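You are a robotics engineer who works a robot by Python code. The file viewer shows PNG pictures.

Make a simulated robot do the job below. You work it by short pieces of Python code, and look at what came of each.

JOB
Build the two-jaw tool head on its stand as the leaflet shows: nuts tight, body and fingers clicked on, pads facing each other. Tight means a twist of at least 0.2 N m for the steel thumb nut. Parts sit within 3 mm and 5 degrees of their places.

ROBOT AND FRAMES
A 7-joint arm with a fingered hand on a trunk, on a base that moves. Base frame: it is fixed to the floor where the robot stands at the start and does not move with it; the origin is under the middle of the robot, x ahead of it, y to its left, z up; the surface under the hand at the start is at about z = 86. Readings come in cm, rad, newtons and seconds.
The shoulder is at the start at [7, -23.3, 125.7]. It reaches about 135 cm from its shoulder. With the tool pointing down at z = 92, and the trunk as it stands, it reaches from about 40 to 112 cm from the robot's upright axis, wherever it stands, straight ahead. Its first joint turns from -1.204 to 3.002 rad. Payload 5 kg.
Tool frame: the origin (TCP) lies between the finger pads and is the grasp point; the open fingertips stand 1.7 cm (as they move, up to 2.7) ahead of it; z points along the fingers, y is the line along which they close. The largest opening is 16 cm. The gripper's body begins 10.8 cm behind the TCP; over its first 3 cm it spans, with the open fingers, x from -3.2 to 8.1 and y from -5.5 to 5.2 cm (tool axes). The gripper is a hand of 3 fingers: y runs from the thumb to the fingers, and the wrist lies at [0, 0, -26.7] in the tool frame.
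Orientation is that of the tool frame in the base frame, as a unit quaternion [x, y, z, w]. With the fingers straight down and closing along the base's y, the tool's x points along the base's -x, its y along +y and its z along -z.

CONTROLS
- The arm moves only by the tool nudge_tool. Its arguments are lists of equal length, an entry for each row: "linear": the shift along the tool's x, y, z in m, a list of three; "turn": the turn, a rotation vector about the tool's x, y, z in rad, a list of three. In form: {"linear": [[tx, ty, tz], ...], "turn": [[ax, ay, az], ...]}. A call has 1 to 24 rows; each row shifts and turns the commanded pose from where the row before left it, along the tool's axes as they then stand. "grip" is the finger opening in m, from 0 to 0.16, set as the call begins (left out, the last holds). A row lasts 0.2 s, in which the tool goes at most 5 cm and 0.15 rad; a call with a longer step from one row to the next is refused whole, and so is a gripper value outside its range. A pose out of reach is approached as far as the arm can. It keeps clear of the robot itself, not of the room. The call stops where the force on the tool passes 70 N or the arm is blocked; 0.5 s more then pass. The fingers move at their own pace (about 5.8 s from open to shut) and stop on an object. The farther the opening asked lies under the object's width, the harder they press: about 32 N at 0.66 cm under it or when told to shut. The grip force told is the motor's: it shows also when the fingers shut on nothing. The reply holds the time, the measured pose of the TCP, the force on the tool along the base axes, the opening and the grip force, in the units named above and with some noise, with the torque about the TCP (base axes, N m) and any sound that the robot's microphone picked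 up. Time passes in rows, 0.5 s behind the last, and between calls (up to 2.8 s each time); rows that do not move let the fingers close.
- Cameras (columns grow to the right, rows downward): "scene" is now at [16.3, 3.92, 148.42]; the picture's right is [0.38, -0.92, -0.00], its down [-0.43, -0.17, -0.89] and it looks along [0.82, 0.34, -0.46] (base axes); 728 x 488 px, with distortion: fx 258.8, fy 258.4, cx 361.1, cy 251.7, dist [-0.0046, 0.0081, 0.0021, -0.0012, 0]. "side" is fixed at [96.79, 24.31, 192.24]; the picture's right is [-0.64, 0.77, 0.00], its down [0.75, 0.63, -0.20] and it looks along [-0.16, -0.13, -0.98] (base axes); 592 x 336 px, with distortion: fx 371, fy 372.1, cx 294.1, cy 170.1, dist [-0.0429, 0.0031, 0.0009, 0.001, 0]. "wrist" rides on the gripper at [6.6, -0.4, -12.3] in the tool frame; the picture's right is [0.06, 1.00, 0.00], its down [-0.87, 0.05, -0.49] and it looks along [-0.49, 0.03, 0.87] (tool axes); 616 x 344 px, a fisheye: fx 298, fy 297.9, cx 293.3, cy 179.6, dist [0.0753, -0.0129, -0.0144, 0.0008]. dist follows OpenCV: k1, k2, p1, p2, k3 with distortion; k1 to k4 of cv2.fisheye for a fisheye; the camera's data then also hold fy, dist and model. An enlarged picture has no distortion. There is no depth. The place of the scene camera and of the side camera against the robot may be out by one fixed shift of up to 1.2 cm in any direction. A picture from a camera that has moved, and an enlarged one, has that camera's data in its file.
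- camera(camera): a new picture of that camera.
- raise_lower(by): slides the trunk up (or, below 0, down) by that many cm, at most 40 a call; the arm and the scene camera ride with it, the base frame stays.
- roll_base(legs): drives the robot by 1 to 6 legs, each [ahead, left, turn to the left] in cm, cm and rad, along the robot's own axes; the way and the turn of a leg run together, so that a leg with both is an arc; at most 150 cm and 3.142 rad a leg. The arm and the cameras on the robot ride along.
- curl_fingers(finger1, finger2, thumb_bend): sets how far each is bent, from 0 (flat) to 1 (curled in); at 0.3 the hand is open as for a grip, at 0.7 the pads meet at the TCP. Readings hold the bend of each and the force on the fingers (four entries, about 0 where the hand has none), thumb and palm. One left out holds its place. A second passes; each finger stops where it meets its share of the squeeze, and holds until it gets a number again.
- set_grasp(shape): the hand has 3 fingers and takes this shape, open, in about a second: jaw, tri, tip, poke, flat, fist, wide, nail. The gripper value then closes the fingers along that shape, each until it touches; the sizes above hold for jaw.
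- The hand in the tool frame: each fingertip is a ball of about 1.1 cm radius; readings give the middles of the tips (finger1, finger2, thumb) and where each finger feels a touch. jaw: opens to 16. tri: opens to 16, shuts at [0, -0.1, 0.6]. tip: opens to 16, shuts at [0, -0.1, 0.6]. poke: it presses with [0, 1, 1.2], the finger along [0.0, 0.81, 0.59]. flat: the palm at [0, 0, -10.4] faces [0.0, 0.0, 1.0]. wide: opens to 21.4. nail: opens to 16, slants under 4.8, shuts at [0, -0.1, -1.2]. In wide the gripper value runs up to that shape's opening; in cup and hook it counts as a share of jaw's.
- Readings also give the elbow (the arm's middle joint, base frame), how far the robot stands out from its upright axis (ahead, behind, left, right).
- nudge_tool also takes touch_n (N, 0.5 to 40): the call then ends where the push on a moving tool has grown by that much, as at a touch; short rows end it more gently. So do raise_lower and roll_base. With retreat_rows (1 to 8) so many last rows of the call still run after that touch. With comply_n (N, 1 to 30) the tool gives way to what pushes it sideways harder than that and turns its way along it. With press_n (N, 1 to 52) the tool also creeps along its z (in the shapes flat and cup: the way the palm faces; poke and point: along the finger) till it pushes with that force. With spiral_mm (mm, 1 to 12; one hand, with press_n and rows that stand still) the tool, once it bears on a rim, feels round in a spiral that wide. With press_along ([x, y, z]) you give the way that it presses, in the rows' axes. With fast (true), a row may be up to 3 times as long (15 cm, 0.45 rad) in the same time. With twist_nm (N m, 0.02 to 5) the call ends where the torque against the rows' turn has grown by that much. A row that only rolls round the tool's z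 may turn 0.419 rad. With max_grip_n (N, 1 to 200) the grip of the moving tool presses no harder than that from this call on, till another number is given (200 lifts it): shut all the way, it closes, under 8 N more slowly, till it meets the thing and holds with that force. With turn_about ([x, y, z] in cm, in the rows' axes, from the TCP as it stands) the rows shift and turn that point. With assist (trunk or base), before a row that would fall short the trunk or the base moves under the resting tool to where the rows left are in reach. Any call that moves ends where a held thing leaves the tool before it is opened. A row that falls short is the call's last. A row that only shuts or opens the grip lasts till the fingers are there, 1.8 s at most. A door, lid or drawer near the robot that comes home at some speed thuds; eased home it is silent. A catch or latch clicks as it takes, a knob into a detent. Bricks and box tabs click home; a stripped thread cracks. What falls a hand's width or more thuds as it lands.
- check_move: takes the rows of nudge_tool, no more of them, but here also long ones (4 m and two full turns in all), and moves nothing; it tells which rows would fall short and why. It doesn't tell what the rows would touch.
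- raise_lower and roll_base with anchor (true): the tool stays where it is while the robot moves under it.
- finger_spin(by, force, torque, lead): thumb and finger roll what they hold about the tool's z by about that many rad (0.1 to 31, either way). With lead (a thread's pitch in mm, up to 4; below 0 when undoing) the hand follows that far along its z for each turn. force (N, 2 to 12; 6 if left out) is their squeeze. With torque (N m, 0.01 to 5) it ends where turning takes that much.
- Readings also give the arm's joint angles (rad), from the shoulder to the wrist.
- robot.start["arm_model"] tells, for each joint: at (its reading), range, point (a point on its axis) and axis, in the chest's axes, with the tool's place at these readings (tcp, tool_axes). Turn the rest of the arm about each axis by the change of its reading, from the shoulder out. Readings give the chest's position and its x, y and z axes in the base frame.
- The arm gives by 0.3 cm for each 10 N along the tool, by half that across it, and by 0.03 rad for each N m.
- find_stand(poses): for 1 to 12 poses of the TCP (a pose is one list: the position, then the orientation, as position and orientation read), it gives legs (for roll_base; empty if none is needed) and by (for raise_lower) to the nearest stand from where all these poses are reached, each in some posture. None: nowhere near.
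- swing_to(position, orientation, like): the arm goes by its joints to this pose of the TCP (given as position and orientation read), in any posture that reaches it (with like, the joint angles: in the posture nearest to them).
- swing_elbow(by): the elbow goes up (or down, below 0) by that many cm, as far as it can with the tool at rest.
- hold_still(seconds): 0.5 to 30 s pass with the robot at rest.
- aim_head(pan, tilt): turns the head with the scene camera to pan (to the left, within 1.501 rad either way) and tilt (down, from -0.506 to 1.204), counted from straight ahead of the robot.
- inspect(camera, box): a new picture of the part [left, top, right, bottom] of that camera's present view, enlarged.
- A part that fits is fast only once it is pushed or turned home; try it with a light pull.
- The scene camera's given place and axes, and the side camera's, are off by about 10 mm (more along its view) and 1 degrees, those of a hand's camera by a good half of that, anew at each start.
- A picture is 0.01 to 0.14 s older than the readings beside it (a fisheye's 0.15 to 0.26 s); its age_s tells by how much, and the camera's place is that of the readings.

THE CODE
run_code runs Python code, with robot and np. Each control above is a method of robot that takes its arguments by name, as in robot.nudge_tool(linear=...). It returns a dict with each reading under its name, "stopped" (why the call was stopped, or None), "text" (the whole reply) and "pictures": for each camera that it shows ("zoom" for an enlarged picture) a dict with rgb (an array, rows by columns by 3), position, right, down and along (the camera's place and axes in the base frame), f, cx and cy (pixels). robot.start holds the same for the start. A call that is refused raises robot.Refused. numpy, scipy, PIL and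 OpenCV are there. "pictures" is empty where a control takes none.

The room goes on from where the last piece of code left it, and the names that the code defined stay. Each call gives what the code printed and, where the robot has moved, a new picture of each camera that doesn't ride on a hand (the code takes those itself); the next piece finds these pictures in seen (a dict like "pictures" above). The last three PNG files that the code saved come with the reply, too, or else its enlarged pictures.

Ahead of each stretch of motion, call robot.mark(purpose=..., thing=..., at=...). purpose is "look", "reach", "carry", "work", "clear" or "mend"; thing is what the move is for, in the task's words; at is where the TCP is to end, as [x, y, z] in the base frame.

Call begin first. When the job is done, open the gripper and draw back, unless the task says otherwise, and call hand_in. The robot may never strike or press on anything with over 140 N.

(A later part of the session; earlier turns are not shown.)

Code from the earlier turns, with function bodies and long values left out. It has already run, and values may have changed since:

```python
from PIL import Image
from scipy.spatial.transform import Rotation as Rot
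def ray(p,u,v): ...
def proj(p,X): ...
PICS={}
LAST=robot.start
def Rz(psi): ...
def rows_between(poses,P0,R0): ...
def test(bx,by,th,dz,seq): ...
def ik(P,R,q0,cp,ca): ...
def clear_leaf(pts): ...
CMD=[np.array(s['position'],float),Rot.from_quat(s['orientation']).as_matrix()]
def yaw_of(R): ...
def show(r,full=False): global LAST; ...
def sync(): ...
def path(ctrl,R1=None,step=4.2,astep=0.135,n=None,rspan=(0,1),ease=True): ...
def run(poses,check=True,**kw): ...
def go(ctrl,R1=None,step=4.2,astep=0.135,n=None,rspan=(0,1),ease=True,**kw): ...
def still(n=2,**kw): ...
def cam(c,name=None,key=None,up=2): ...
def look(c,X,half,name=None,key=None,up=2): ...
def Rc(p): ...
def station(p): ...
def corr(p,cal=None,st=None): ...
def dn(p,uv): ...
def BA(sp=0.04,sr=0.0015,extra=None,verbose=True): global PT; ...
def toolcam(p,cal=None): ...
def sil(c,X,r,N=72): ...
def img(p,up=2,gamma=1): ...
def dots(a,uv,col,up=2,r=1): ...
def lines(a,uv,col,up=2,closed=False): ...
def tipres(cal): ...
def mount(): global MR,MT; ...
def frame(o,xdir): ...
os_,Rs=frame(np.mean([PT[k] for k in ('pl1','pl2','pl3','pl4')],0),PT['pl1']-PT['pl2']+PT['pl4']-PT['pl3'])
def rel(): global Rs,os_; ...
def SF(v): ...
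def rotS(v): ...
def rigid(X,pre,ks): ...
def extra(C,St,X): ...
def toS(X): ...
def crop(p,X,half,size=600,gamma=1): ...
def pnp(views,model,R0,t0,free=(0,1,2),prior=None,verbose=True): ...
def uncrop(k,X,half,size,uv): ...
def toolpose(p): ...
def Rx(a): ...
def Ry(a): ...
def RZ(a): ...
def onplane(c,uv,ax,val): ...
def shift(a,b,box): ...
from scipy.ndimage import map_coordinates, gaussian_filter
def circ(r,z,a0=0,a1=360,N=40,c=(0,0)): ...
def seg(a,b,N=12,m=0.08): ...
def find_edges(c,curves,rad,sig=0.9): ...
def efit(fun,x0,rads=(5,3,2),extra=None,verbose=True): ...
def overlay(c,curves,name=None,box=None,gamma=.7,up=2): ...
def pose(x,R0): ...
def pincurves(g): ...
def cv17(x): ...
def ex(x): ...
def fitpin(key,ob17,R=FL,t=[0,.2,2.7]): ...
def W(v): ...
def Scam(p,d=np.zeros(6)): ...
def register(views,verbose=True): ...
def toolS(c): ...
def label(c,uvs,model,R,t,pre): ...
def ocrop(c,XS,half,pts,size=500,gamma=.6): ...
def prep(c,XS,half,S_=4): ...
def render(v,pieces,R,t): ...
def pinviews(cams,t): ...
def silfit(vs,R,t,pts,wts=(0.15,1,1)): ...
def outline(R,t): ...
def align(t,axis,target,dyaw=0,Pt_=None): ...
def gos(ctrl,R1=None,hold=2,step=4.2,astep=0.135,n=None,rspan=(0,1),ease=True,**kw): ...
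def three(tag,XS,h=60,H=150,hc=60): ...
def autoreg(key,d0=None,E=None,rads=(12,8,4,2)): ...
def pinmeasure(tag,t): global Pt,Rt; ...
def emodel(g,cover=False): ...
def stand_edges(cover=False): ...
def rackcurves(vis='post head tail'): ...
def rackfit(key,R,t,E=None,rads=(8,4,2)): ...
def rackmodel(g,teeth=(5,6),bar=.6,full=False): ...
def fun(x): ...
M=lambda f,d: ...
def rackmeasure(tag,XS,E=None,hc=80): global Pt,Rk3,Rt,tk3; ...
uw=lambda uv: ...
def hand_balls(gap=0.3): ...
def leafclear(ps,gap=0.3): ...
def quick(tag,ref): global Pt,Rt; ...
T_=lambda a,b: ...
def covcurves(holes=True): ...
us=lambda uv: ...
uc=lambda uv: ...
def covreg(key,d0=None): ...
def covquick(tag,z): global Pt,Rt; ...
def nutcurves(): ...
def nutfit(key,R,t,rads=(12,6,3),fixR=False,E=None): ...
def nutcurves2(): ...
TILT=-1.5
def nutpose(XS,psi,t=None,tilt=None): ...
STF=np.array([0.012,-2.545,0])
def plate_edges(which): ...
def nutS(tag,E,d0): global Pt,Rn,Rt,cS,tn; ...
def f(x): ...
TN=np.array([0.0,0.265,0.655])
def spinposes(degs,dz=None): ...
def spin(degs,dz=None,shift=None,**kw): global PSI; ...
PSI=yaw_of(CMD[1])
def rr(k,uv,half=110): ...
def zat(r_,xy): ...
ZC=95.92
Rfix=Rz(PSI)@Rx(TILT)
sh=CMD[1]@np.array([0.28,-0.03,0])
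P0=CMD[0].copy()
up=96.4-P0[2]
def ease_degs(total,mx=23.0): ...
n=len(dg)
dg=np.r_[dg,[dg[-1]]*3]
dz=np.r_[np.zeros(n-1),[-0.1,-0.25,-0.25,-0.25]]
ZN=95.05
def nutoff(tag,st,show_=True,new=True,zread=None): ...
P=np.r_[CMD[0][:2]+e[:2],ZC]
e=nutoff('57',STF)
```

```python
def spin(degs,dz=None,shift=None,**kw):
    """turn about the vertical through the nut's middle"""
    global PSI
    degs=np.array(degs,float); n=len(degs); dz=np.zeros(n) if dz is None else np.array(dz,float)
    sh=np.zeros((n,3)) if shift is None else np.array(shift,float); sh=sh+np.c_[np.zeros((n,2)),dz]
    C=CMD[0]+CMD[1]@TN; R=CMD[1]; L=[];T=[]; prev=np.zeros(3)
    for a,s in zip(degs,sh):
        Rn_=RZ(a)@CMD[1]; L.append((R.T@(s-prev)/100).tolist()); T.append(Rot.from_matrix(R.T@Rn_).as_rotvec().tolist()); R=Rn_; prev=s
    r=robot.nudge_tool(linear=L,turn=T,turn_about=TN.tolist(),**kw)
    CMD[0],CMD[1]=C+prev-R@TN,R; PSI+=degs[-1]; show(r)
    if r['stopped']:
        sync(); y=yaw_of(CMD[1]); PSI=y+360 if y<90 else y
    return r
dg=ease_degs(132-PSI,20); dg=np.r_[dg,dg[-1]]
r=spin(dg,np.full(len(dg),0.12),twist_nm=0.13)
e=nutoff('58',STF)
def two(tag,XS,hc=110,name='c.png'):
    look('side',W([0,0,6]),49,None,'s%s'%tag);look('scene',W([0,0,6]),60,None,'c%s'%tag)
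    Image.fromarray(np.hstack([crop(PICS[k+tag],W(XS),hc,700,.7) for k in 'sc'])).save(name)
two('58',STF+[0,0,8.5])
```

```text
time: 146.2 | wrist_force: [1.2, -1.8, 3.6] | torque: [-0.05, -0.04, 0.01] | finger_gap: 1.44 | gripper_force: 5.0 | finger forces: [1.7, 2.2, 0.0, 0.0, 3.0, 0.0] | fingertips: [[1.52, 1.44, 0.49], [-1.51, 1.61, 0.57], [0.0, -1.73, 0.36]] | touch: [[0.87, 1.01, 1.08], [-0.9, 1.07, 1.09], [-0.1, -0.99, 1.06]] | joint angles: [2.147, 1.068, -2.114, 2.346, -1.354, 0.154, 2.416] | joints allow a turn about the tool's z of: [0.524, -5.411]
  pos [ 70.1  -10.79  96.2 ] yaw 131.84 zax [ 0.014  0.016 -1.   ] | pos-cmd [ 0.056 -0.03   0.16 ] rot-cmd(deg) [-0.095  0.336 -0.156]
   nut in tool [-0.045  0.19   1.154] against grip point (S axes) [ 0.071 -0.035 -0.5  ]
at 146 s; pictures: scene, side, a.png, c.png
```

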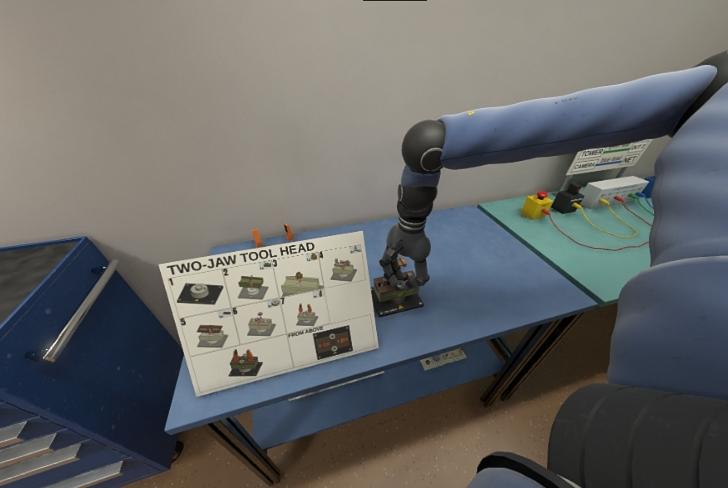

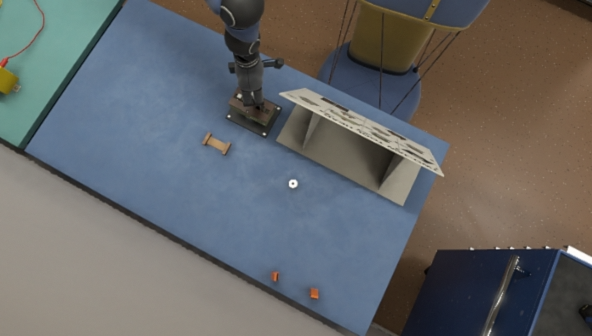

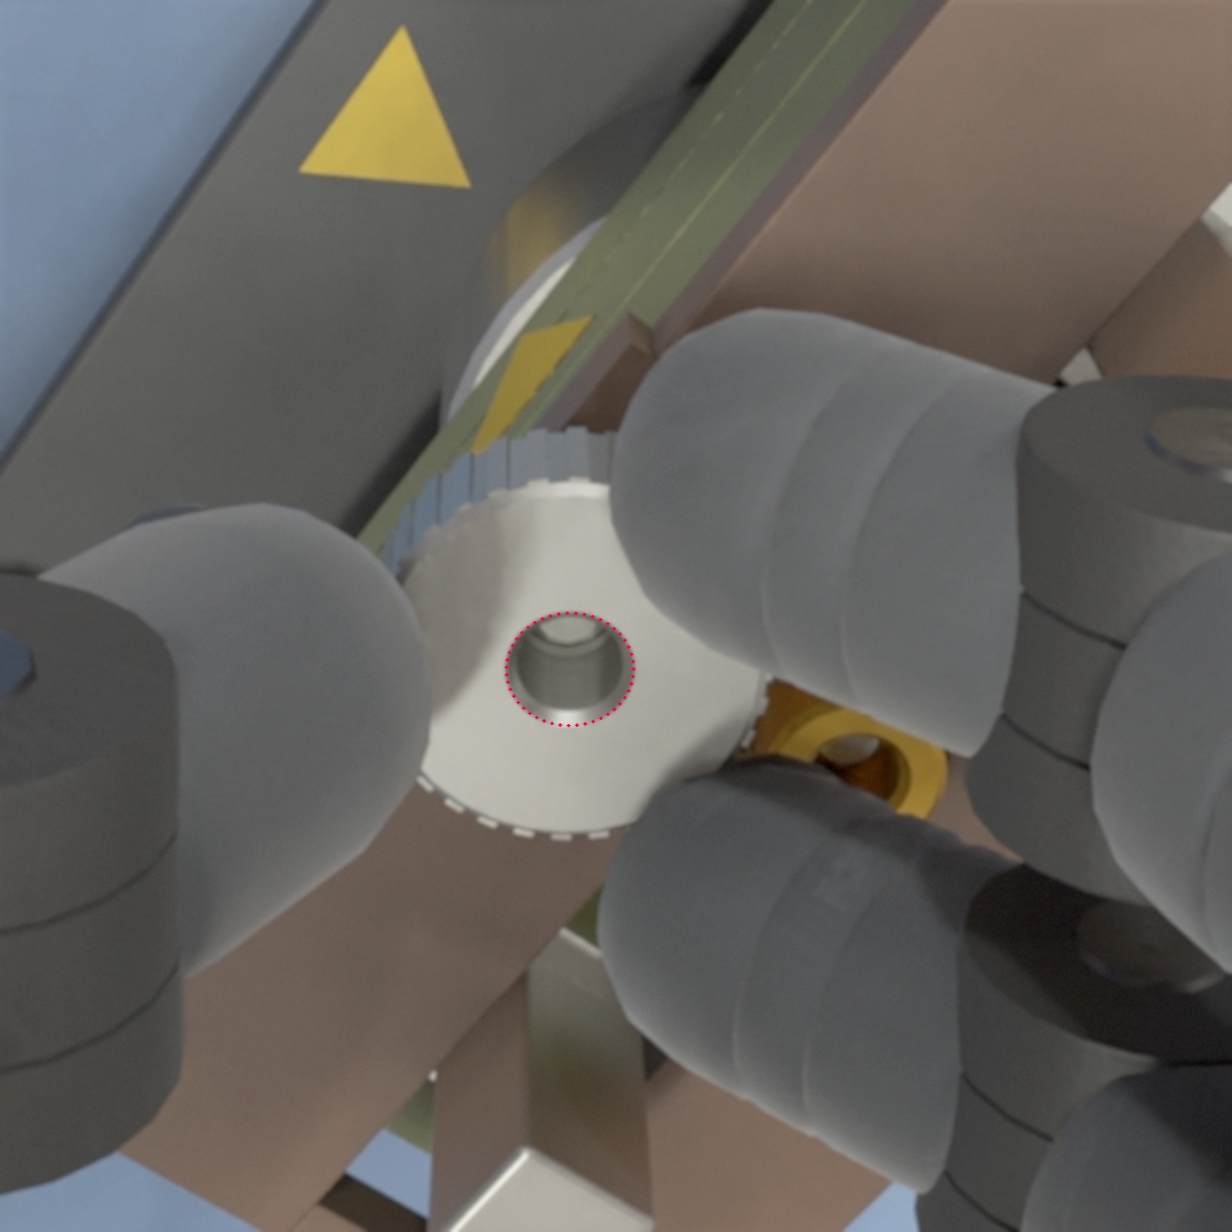

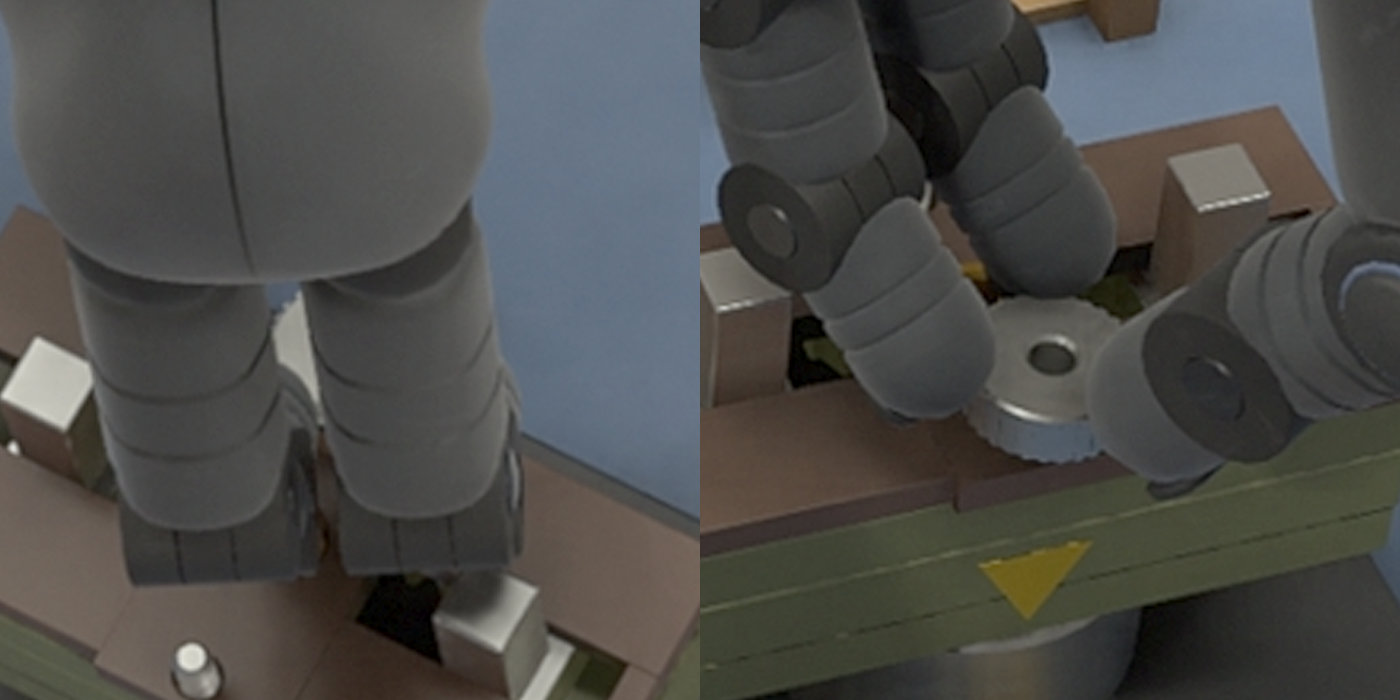

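```python
def windback(zc,grip=None,shift=(0,0),lift=96.65,to=422,**kw):
    dg=np.r_[0,ease_degs(to-PSI,23)]; dg=np.r_[dg,dg[-1]]; n=len(dg); z0=CMD[0][2]
    z=np.full(n,lift); z[0]=(lift*2+z0)/3; z[-2]=lift-0.15; z[-1]=zc
    sh=np.zeros((n,3)); sh[1:,:2]=shift
    if grip is not None: kw['grip']=grip
    return spin(dg,z-z0,sh,**kw)
def stroke(to=132,pre=0,mx=20,**kw):
    dg=ease_degs(to-PSI,mx); return spin(np.r_[np.zeros(pre),dg],**kw)
def nutz(key,st,z0=8.3):
    c=Scam(PICS[key]); PICS[key].pop('_g',None); g=gaussian_filter(np.asarray(c['rgb']).astype(float).mean(2),0.7); best=None
    for z in np.arange(7.7,8.7,0.01):
        for dx in np.arange(-0.1,0.11,0.02):
            f=lambda r_:map_coordinates(g,proj(c,circ(r_,z,0,360,36,c=(st[0]+dx,st[1])))[:,::-1].T,order=1).mean()
            s=f(0.47)+f(0.55)-f(0.33)-f(0.25)
            if best is None or s>best[0]: best=(s,z,dx)
    print('   scene: nut top z %.2f dx %.2f score %.0f'%(best[1],best[2],best[0])); return best[1]
for k in ('c54','c55','c58'): nutz(k,STF)
r=windback(95.9,shift=e[:2]*0.5); ZN=94.92
e=nutoff('59',STF,show_=False)
if np.linalg.norm(e[:2])<0.2 and not r['stopped']:
    r=stroke(twist_nm=0.13)
    ZN=94.8; e=nutoff('60',STF); two('60',STF+[0,0,8.5]); nutz('c60',STF)
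```

```text
scene: nut top z 8.44 dx 0.00 score 91
   scene: nut top z 8.39 dx 0.00 score 81
   scene: nut top z 8.25 dx 0.04 score 66
time: 147.2 | wrist_force: [0.4, -0.1, -0.8] | torque: [-0.01, -0.04, -0.01] | finger_gap: 1.17 | gripper_force: 0.0 | finger forces: [0.0, 0.1, 0.0, 0.0, 0.0, 0.1] | fingertips: [[1.49, 1.59, 0.58], [-1.51, 1.61, 0.57], [-0.01, -1.84, 0.53]] | joint angles: [2.169, 1.073, -2.133, 2.34, -1.342, 0.169, 1.868] | joints allow a turn about the tool's z of: [1.047, -4.887] | stopped in row 4: the held thing left the tool; the commanded pose is now the measured one
  pos [ 70.23 -10.92  96.53] yaw 162.40 zax [ 0.004  0.026 -1.   ] | pos-cmd [ 0.235 -0.443  0.63 ] rot-cmd(deg) [  0.229   0.127 100.397]
   nut in tool [-0.163  0.205  1.616] against grip point (S axes) [ 0.112  0.124 -0.962]
at 147 s; pictures: scene, side, 631_zoom.png
```

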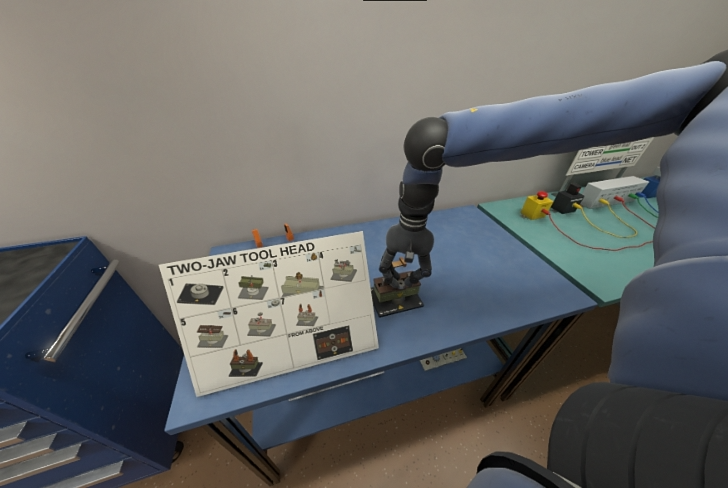

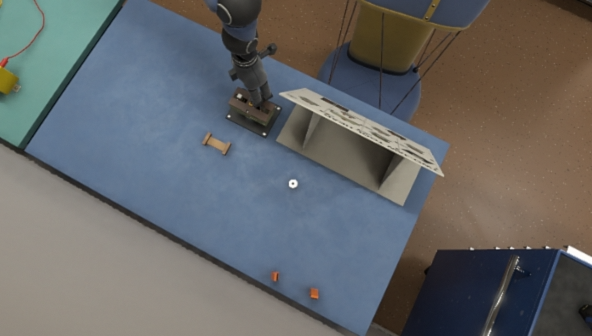

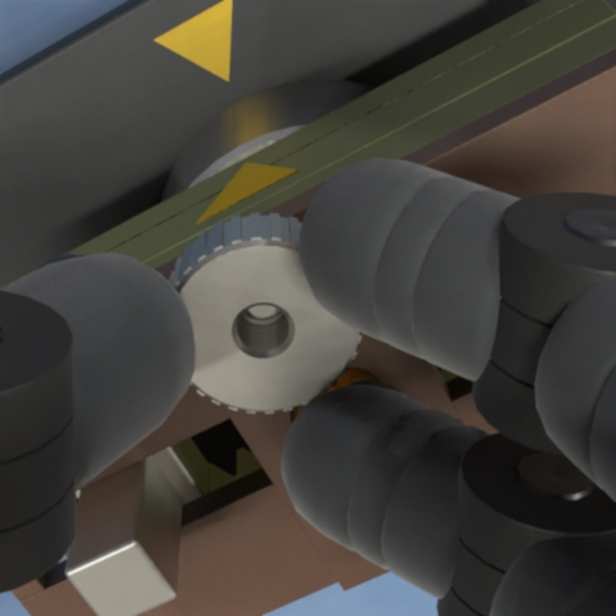

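```python
r=windback(95.9,grip=0.021,shift=e[:2]*0.8,lift=96.55)
r=still(2,grip=0.011) if False else r
e=nutoff('59',STF)
```

```text
time: 151.1 | wrist_force: [-0.4, 0.0, -0.7] | torque: [-0.01, 0.02, 0.01] | finger_gap: 2.1 | gripper_force: 0.1 | finger forces: [0.1, 0.0, 0.0, 0.1, 0.0, 0.0] | fingertips: [[1.5, 2.17, 0.62], [-1.55, 2.13, 0.56], [0.0, -2.29, 0.54]] | joint angles: [2.217, 1.019, -2.217, 2.351, -1.302, 0.147, -2.628] | joints allow a turn about the tool's z of: [5.585, -0.349]
  pos [ 70.2  -10.55  95.97] yaw 62.27 zax [ 0.022 -0.005 -1.   ] | pos-cmd [0.022 0.038 0.07 ] rot-cmd(deg) [0.173 0.15  0.266]
   nut in tool [-0.051  0.088  1.052] against grip point (S axes) [-0.069 -0.16  -0.402]
at 151 s; pictures: scene, side, a.png
```

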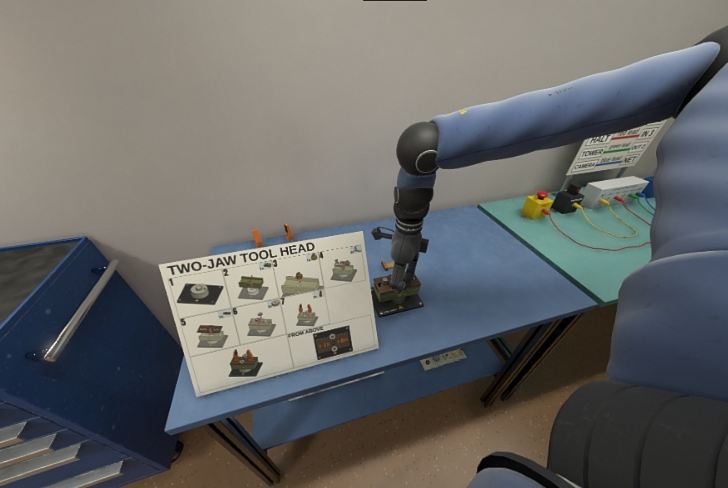

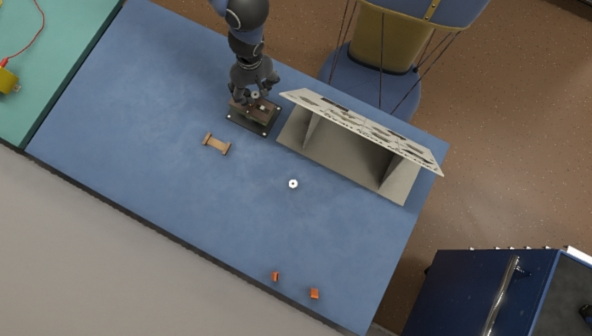

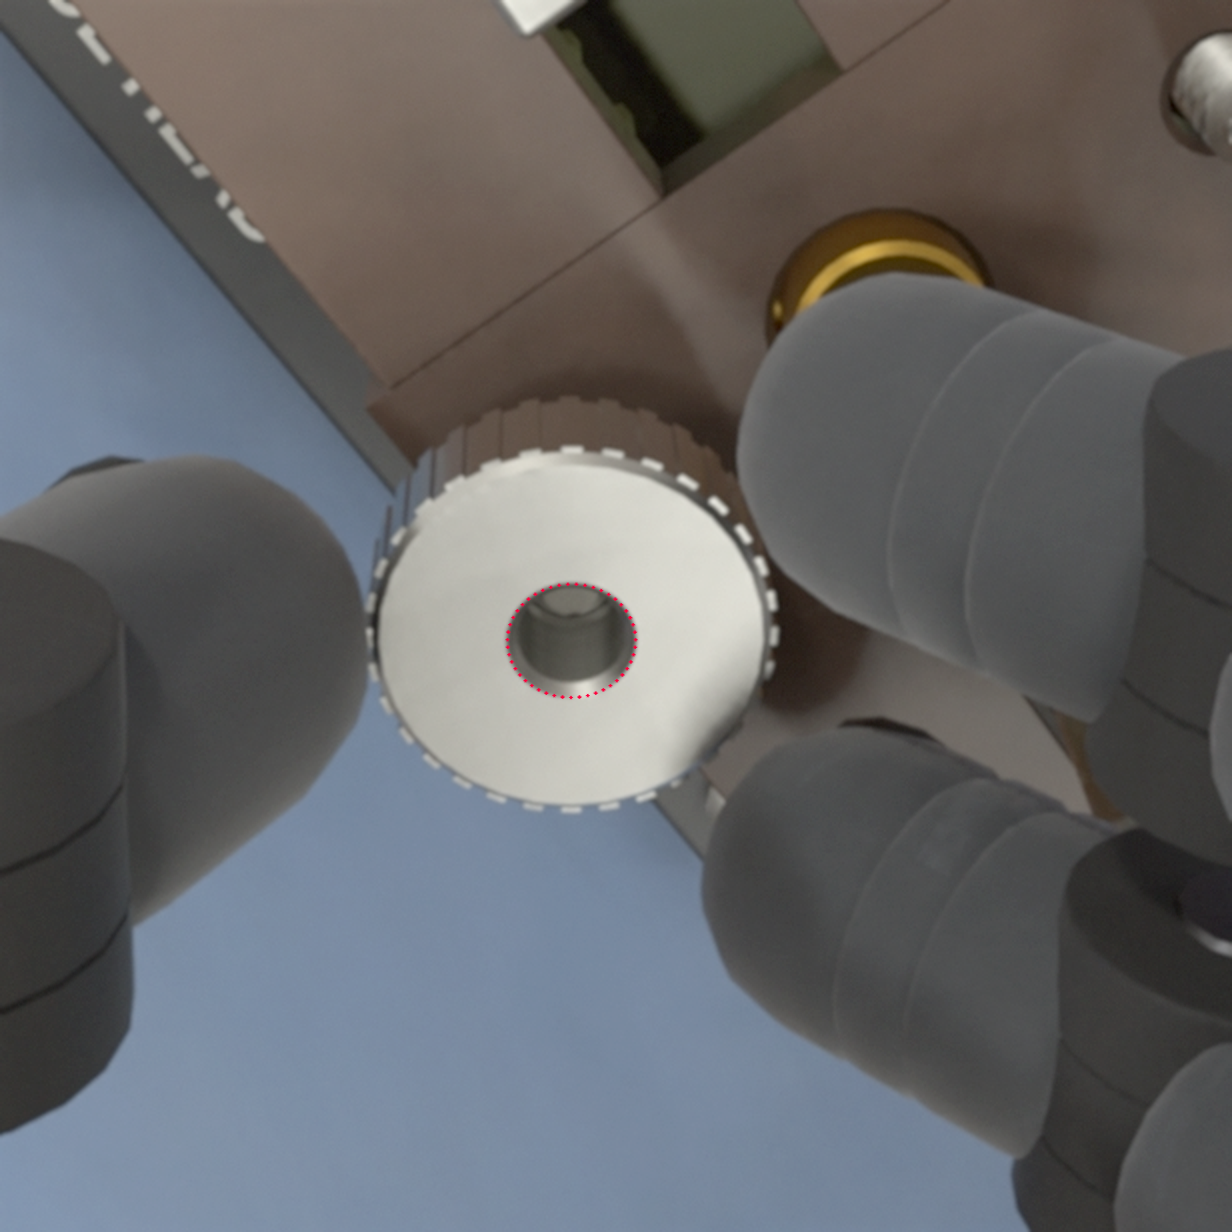

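```python
def stroke(to=132,pre=3,mx=20,shift=(0,0),dz=0,**kw):
    dg=np.r_[np.zeros(pre),ease_degs(to-PSI,mx)]; sh=np.zeros((len(dg),3)); sh[:]=[shift[0],shift[1],dz]
    for i in range(pre): sh[i]*=(i+2)/(pre+1); sh[i,2]+=0.02*(pre-1-i)
    return spin(dg,None,sh,**kw)
r=stroke(shift=e[:2]*0.8,dz=-0.05,grip=0.010,max_grip_n=12,twist_nm=0.15)
ZN=94.8; e=nutoff('60',STF); two('60',STF+[0,0,8.5]); nutz('c60',STF)
```

```text
time: 156.0 | wrist_force: [-2.4, 0.3, 5.6] | torque: [0.02, 0.03, 0.01] | finger_gap: 1.24 | gripper_force: 5.6 | finger forces: [4.3, 2.0, 0.0, 0.0, 3.9, 0.0] | fingertips: [[1.5, 1.43, 0.45], [-1.54, 1.58, 0.66], [-0.07, -1.47, 0.36]] | touch: [[0.87, 1.07, 1.2], [-1.01, 1.11, 1.24], [0.01, -0.86, 1.14]] | joint angles: [2.152, 1.072, -2.121, 2.347, -1.347, 0.15, 2.405] | joints allow a turn about the tool's z of: [0.524, -5.411]
  pos [ 70.07 -10.85  96.1 ] yaw 132.20 zax [ 0.017  0.019 -1.   ] | pos-cmd [-0.014  0.03   0.25 ] rot-cmd(deg) [-0.086 -0.039  0.205]
   nut in tool [-0.068  0.286  1.307] against grip point (S axes) [ 0.039  0.065 -0.652]
   scene: nut top z 8.19 dx 0.04 score 62
at 156 s; pictures: scene, side, a.png, c.png
```

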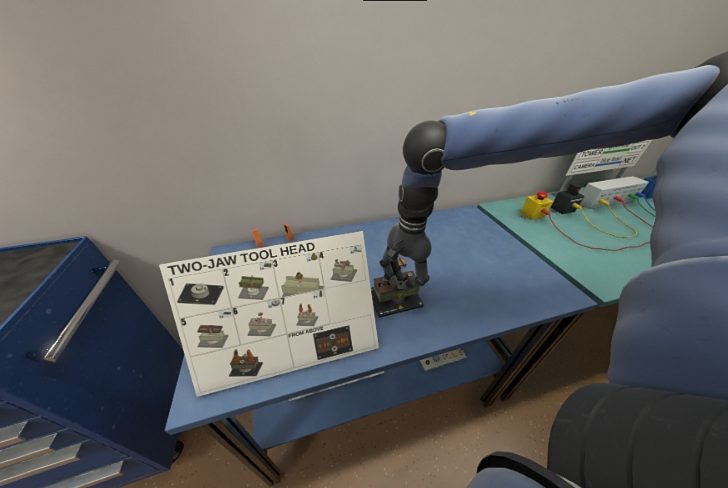

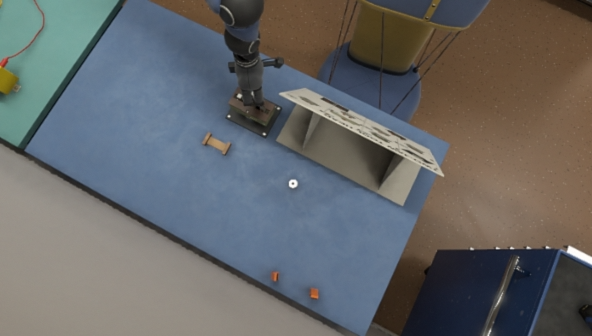

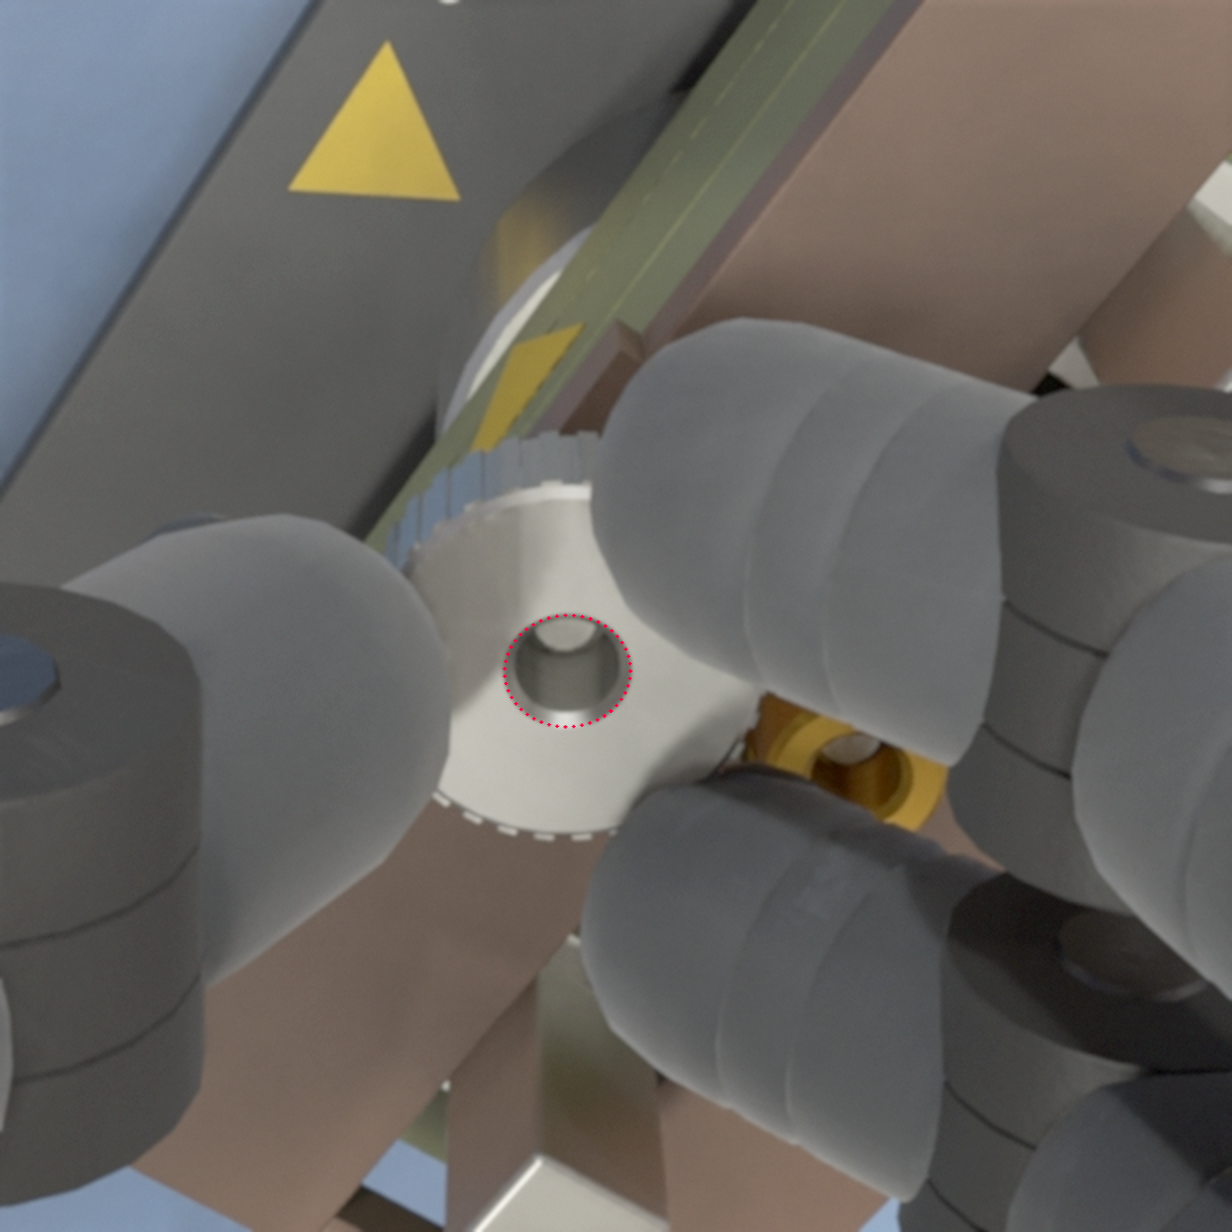

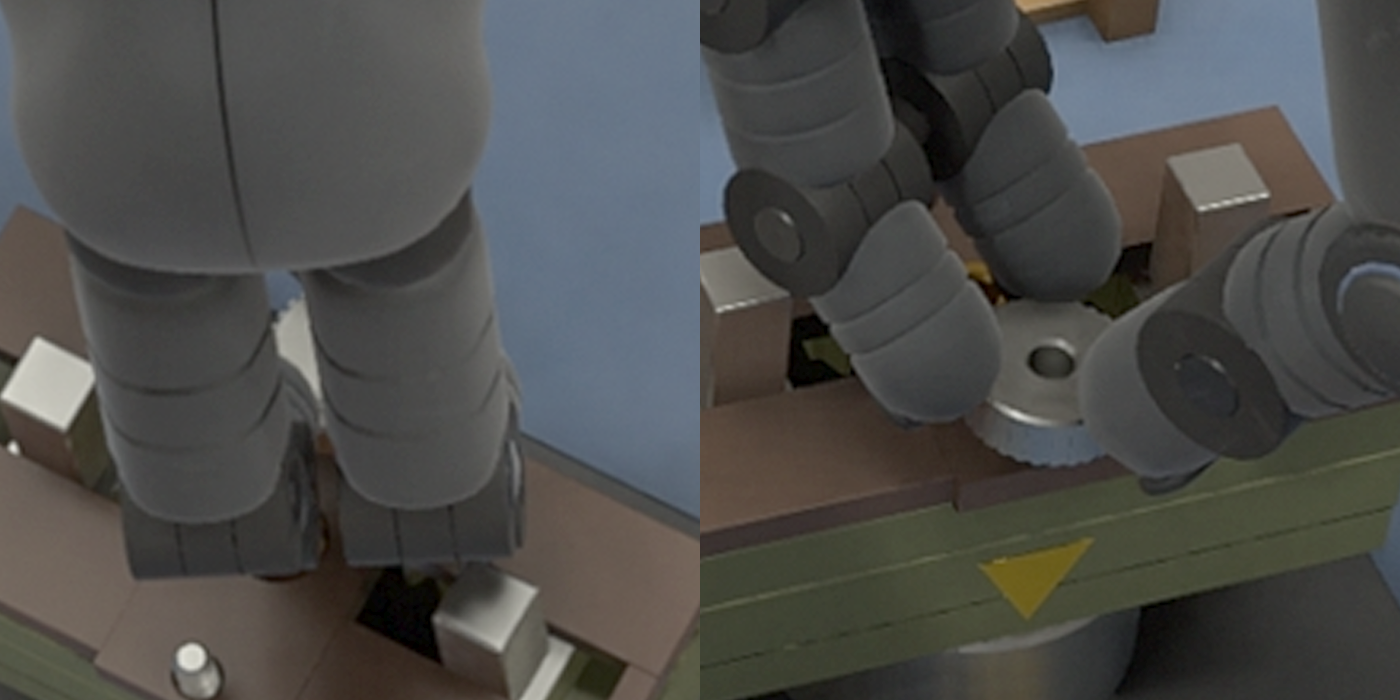

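```python
ZN=94.85
for i,g in enumerate((0.0095,0.0085)):
    r=windback(95.8,grip=0.020,lift=96.5)
    if r['stopped']: break
    e=nutoff('61',STF,show_=False)
    if np.linalg.norm(e[:2])>0.25: break
    r=stroke(shift=e[:2]*0.3,dz=-0.07,grip=g,twist_nm=0.15)
    ZN-=0.08; e=nutoff('62',STF); two('62',STF+[0,0,8.5]); nutz('c62',STF)
    if r['stopped']: break
```

```text
time: 159.8 | wrist_force: [-0.1, 0.2, 0.5] | torque: [-0.01, -0.03, -0.02] | finger_gap: 1.89 | gripper_force: 0.0 | finger forces: [0.0, 0.1, 0.0, 0.1, 0.0, 0.0] | fingertips: [[1.51, 2.04, 0.54], [-1.48, 2.0, 0.63], [0.06, -2.09, 0.47]] | joint angles: [2.211, 1.023, -2.21, 2.349, -1.306, 0.147, -2.627] | joints allow a turn about the tool's z of: [5.585, -0.349]
  pos [ 70.14 -10.55  95.87] yaw 62.01 zax [ 0.022 -0.005 -1.   ] | pos-cmd [0.099 0.01  0.07 ] rot-cmd(deg) [0.176 0.149 0.011]
   nut in tool [0.058 0.237 1.026] against grip point (S axes) [-0.059  0.024 -0.371]
time: 164.6 | wrist_force: [0.2, 0.5, 3.6] | torque: [0.03, -0.02, 0.03] | finger_gap: 1.46 | gripper_force: 4.8 | finger forces: [2.2, 1.7, 0.0, 0.0, 3.4, 0.1] | fingertips: [[1.47, 1.53, 0.44], [-1.45, 1.59, 0.52], [-0.03, -1.74, 0.39]] | touch: [[1.03, 1.09, 1.12], [-0.98, 1.1, 1.07], [0.15, -0.89, 1.01]] | joint angles: [2.14, 1.075, -2.112, 2.347, -1.351, 0.145, 2.405] | joints allow a turn about the tool's z of: [0.524, -5.411]
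  pos [ 70.12 -10.86  95.97] yaw 132.10 zax [ 0.017  0.019 -1.   ] | pos-cmd [0.033 0.001 0.24 ] rot-cmd(deg) [-0.086 -0.037  0.1  ]
   nut in tool [-0.046  0.265  1.207] against grip point (S axes) [ 0.03   0.034 -0.552]
   scene: nut top z 8.12 dx 0.04 score 63
time: 168.6 | wrist_force: [-0.4, 0.9, 0.4] | torque: [-0.04, 0.03, -0.02] | finger_gap: 1.98 | gripper_force: 0.0 | finger forces: [0.0, 0.0, 0.0, 0.1, 0.0, 0.0] | fingertips: [[1.48, 2.02, 0.58], [-1.48, 1.94, 0.64], [0.06, -2.11, 0.5]] | joint angles: [2.21, 1.019, -2.208, 2.351, -1.307, 0.147, -2.627] | joints allow a turn about the tool's z of: [5.585, -0.349]
  pos [ 70.06 -10.59  95.94] yaw 62.26 zax [ 0.024 -0.009 -1.   ] | pos-cmd [ 0.015 -0.049  0.14 ] rot-cmd(deg) [-0.023  0.032  0.264]
   nut in tool [-0.031  0.193  1.175] against grip point (S axes) [-0.016 -0.065 -0.521]
time: 173.4 | wrist_force: [-2.2, 1.8, 3.9] | torque: [0.05, 0.03, 0.02] | finger_gap: 1.4 | gripper_force: 4.8 | finger forces: [3.6, 1.3, 0.1, 0.0, 2.9, 0.0] | fingertips: [[1.45, 1.31, 0.54], [-1.57, 1.65, 0.56], [0.03, -1.63, 0.3]] | touch: [[0.89, 1.11, 1.41], [-1.02, 1.12, 1.23], [-0.13, -0.82, 1.06]] | joint angles: [2.142, 1.073, -2.11, 2.347, -1.353, 0.147, 2.405] | joints allow a turn about the tool's z of: [0.524, -5.411]
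  pos [ 70.07 -10.97  96.03] yaw 132.21 zax [ 0.015  0.02  -1.   ] | pos-cmd [ 0.003 -0.109  0.3  ] rot-cmd(deg) [-0.04   0.066  0.206]
   nut in tool [-0.113  0.268  1.346] against grip point (S axes) [ 0.086  0.073 -0.691]
   scene: nut top z 8.02 dx 0.06 score 64
at 173 s; pictures: scene, side, a.png, c.png
```

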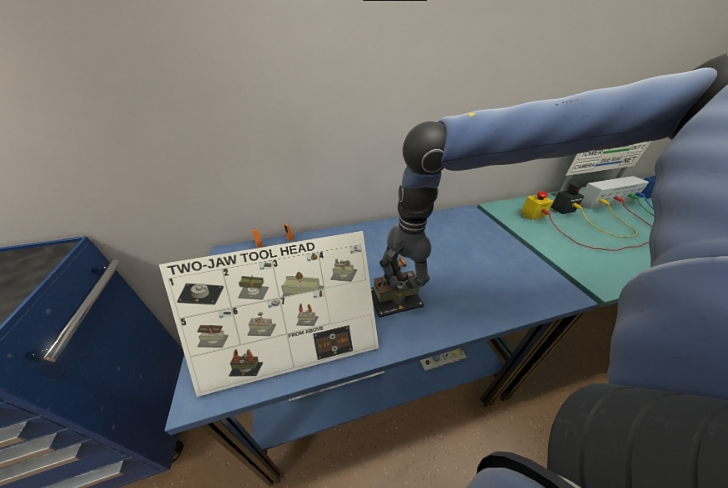

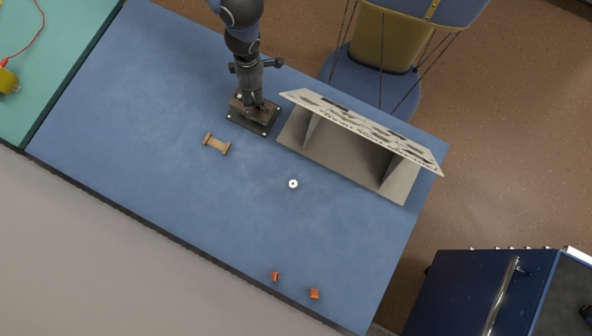

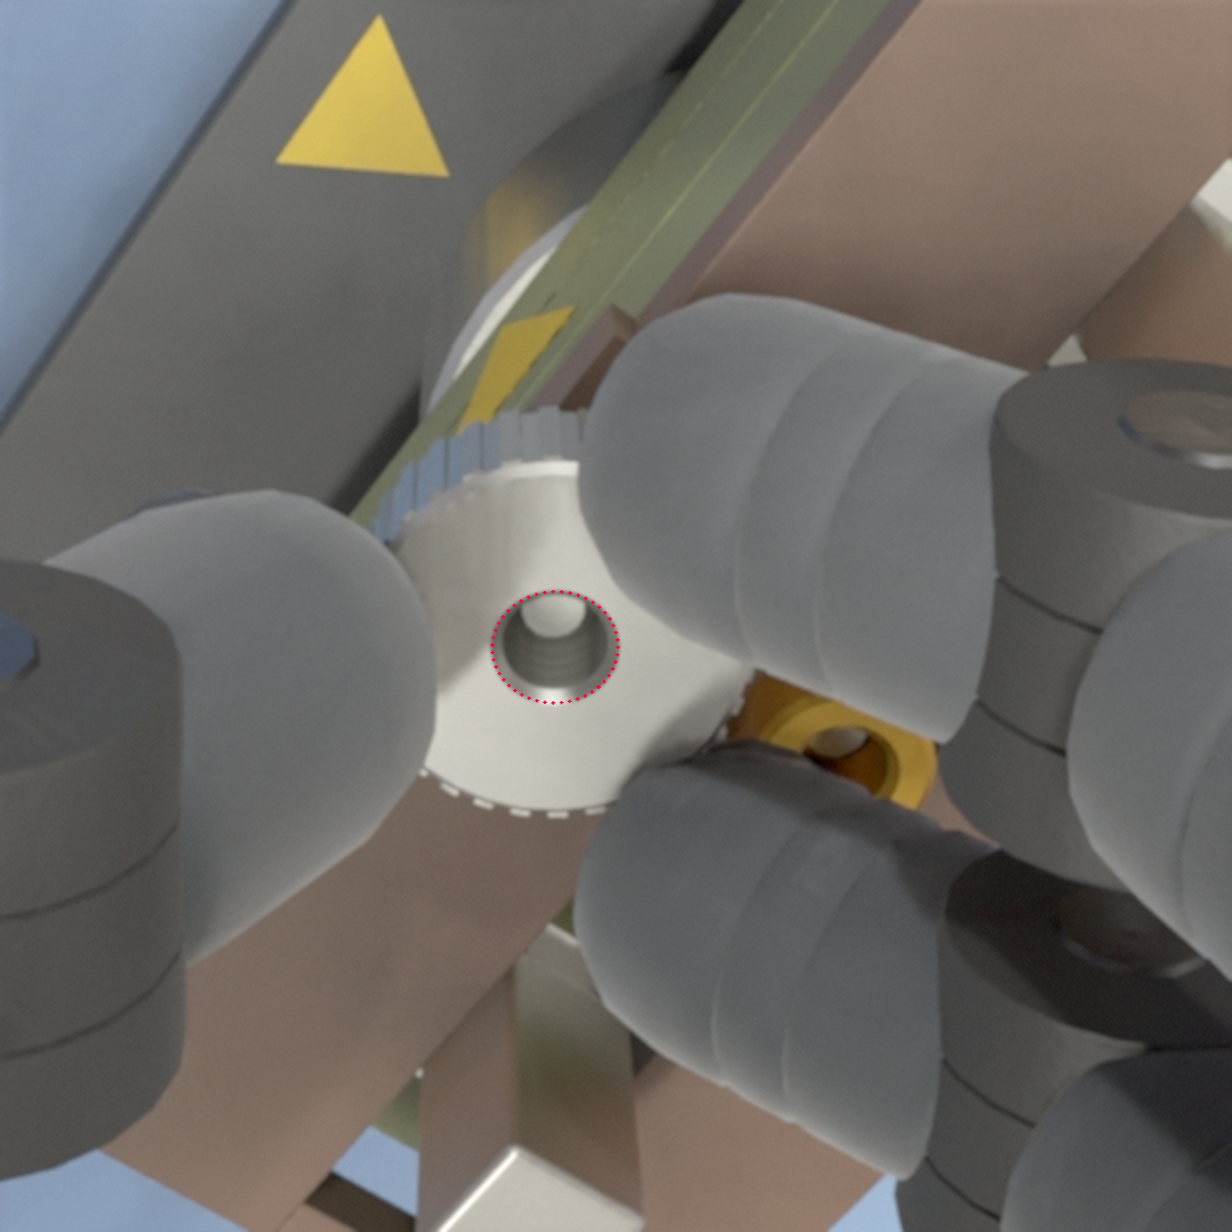

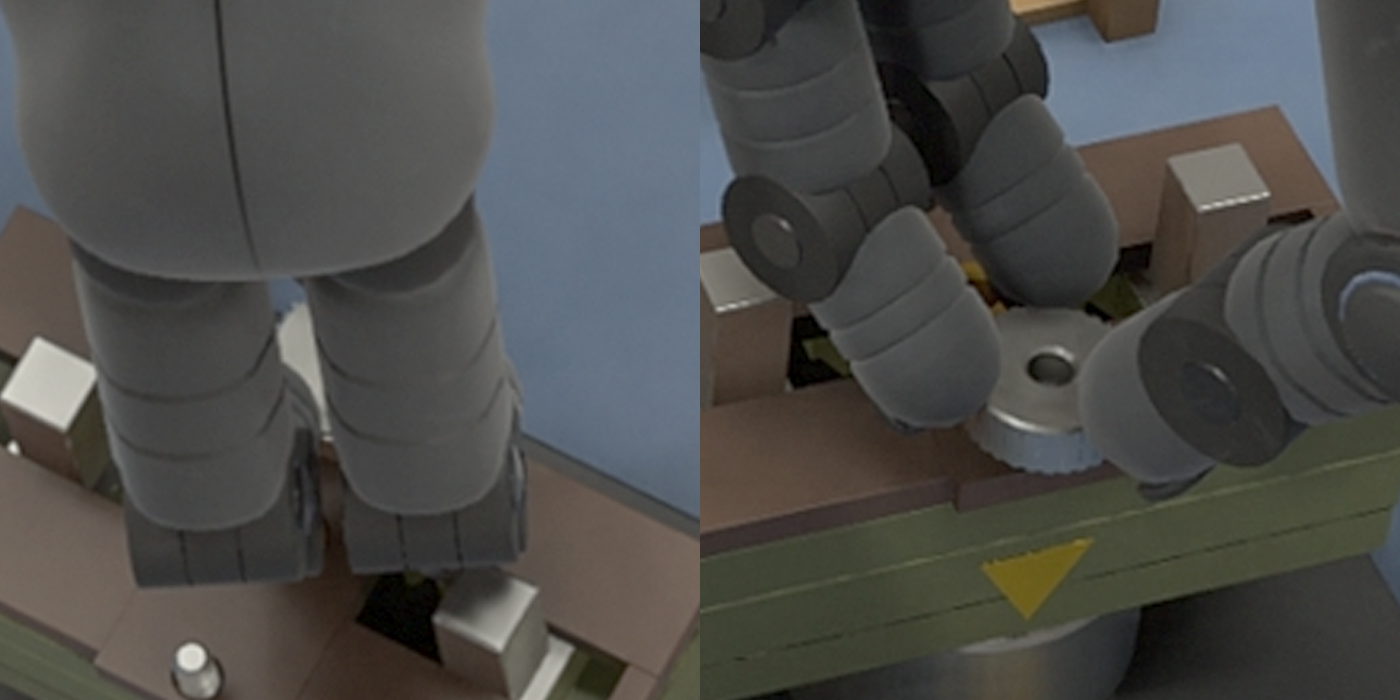

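```python
r=windback(95.78,grip=0.019,lift=96.45)
e=nutoff('63',STF,show_=False)
if not r['stopped'] and np.linalg.norm(e[:2])<0.25:
    r=stroke(shift=e[:2]*0.3+SF([0.03,0.02,0])[:2],dz=-0.08,grip=0.007,max_grip_n=15,twist_nm=0.09)
    ZN-=0.08; e=nutoff('64',STF); two('64',STF+[0,0,8.5]); nutz('c64',STF)
```

```text
time: 177.2 | wrist_force: [0.1, 0.8, -0.6] | torque: [0.03, -0.04, 0.0] | finger_gap: 1.9 | gripper_force: 0.0 | finger forces: [0.0, 0.1, 0.0, 0.0, 0.0, 0.0] | fingertips: [[1.52, 1.91, 0.74], [-1.47, 2.01, 0.58], [-0.03, -2.11, 0.54]] | joint angles: [2.201, 1.025, -2.201, 2.349, -1.309, 0.143, -2.625] | joints allow a turn about the tool's z of: [5.585, -0.349]
  pos [ 70.13 -10.55  95.8 ] yaw 62.01 zax [ 0.022 -0.005 -1.   ] | pos-cmd [ 0.106 -0.009  0.02 ] rot-cmd(deg) [0.176 0.149 0.011]
   nut in tool [0.073 0.23  1.116] against grip point (S axes) [-0.074  0.03  -0.461]
time: 182.3 | wrist_force: [-2.9, 2.9, 3.1] | torque: [-0.01, 0.05, 0.07] | finger_gap: 1.08 | gripper_force: 5.1 | finger forces: [4.5, 3.6, 0.0, 0.0, 2.7, 0.1] | fingertips: [[1.49, 1.06, 0.55], [-1.49, 1.6, 0.61], [0.01, -1.49, 0.27]] | touch: [[0.85, 0.79, 1.57], [-1.15, 1.1, 1.42], [-0.15, -0.99, 1.17]] | joint angles: [2.136, 1.079, -2.101, 2.347, -1.354, 0.152, 2.37] | joints allow a turn about the tool's z of: [0.524, -5.236] | stopped in row 20: the torque grew by the amount asked; the commanded pose is now the measured one
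  pos [ 70.02 -10.69  96.01] yaw 134.21 zax [ 0.013  0.025 -1.   ] | pos-cmd [-0.077  0.173  0.31 ] rot-cmd(deg) [0.247 0.162 2.211]
   nut in tool [-0.255  0.238  1.404] against grip point (S axes) [ 0.216  0.125 -0.752]
   scene: nut top z 7.99 dx 0.00 score 42
at 182 s; pictures: scene, side, a.png, c.png
```

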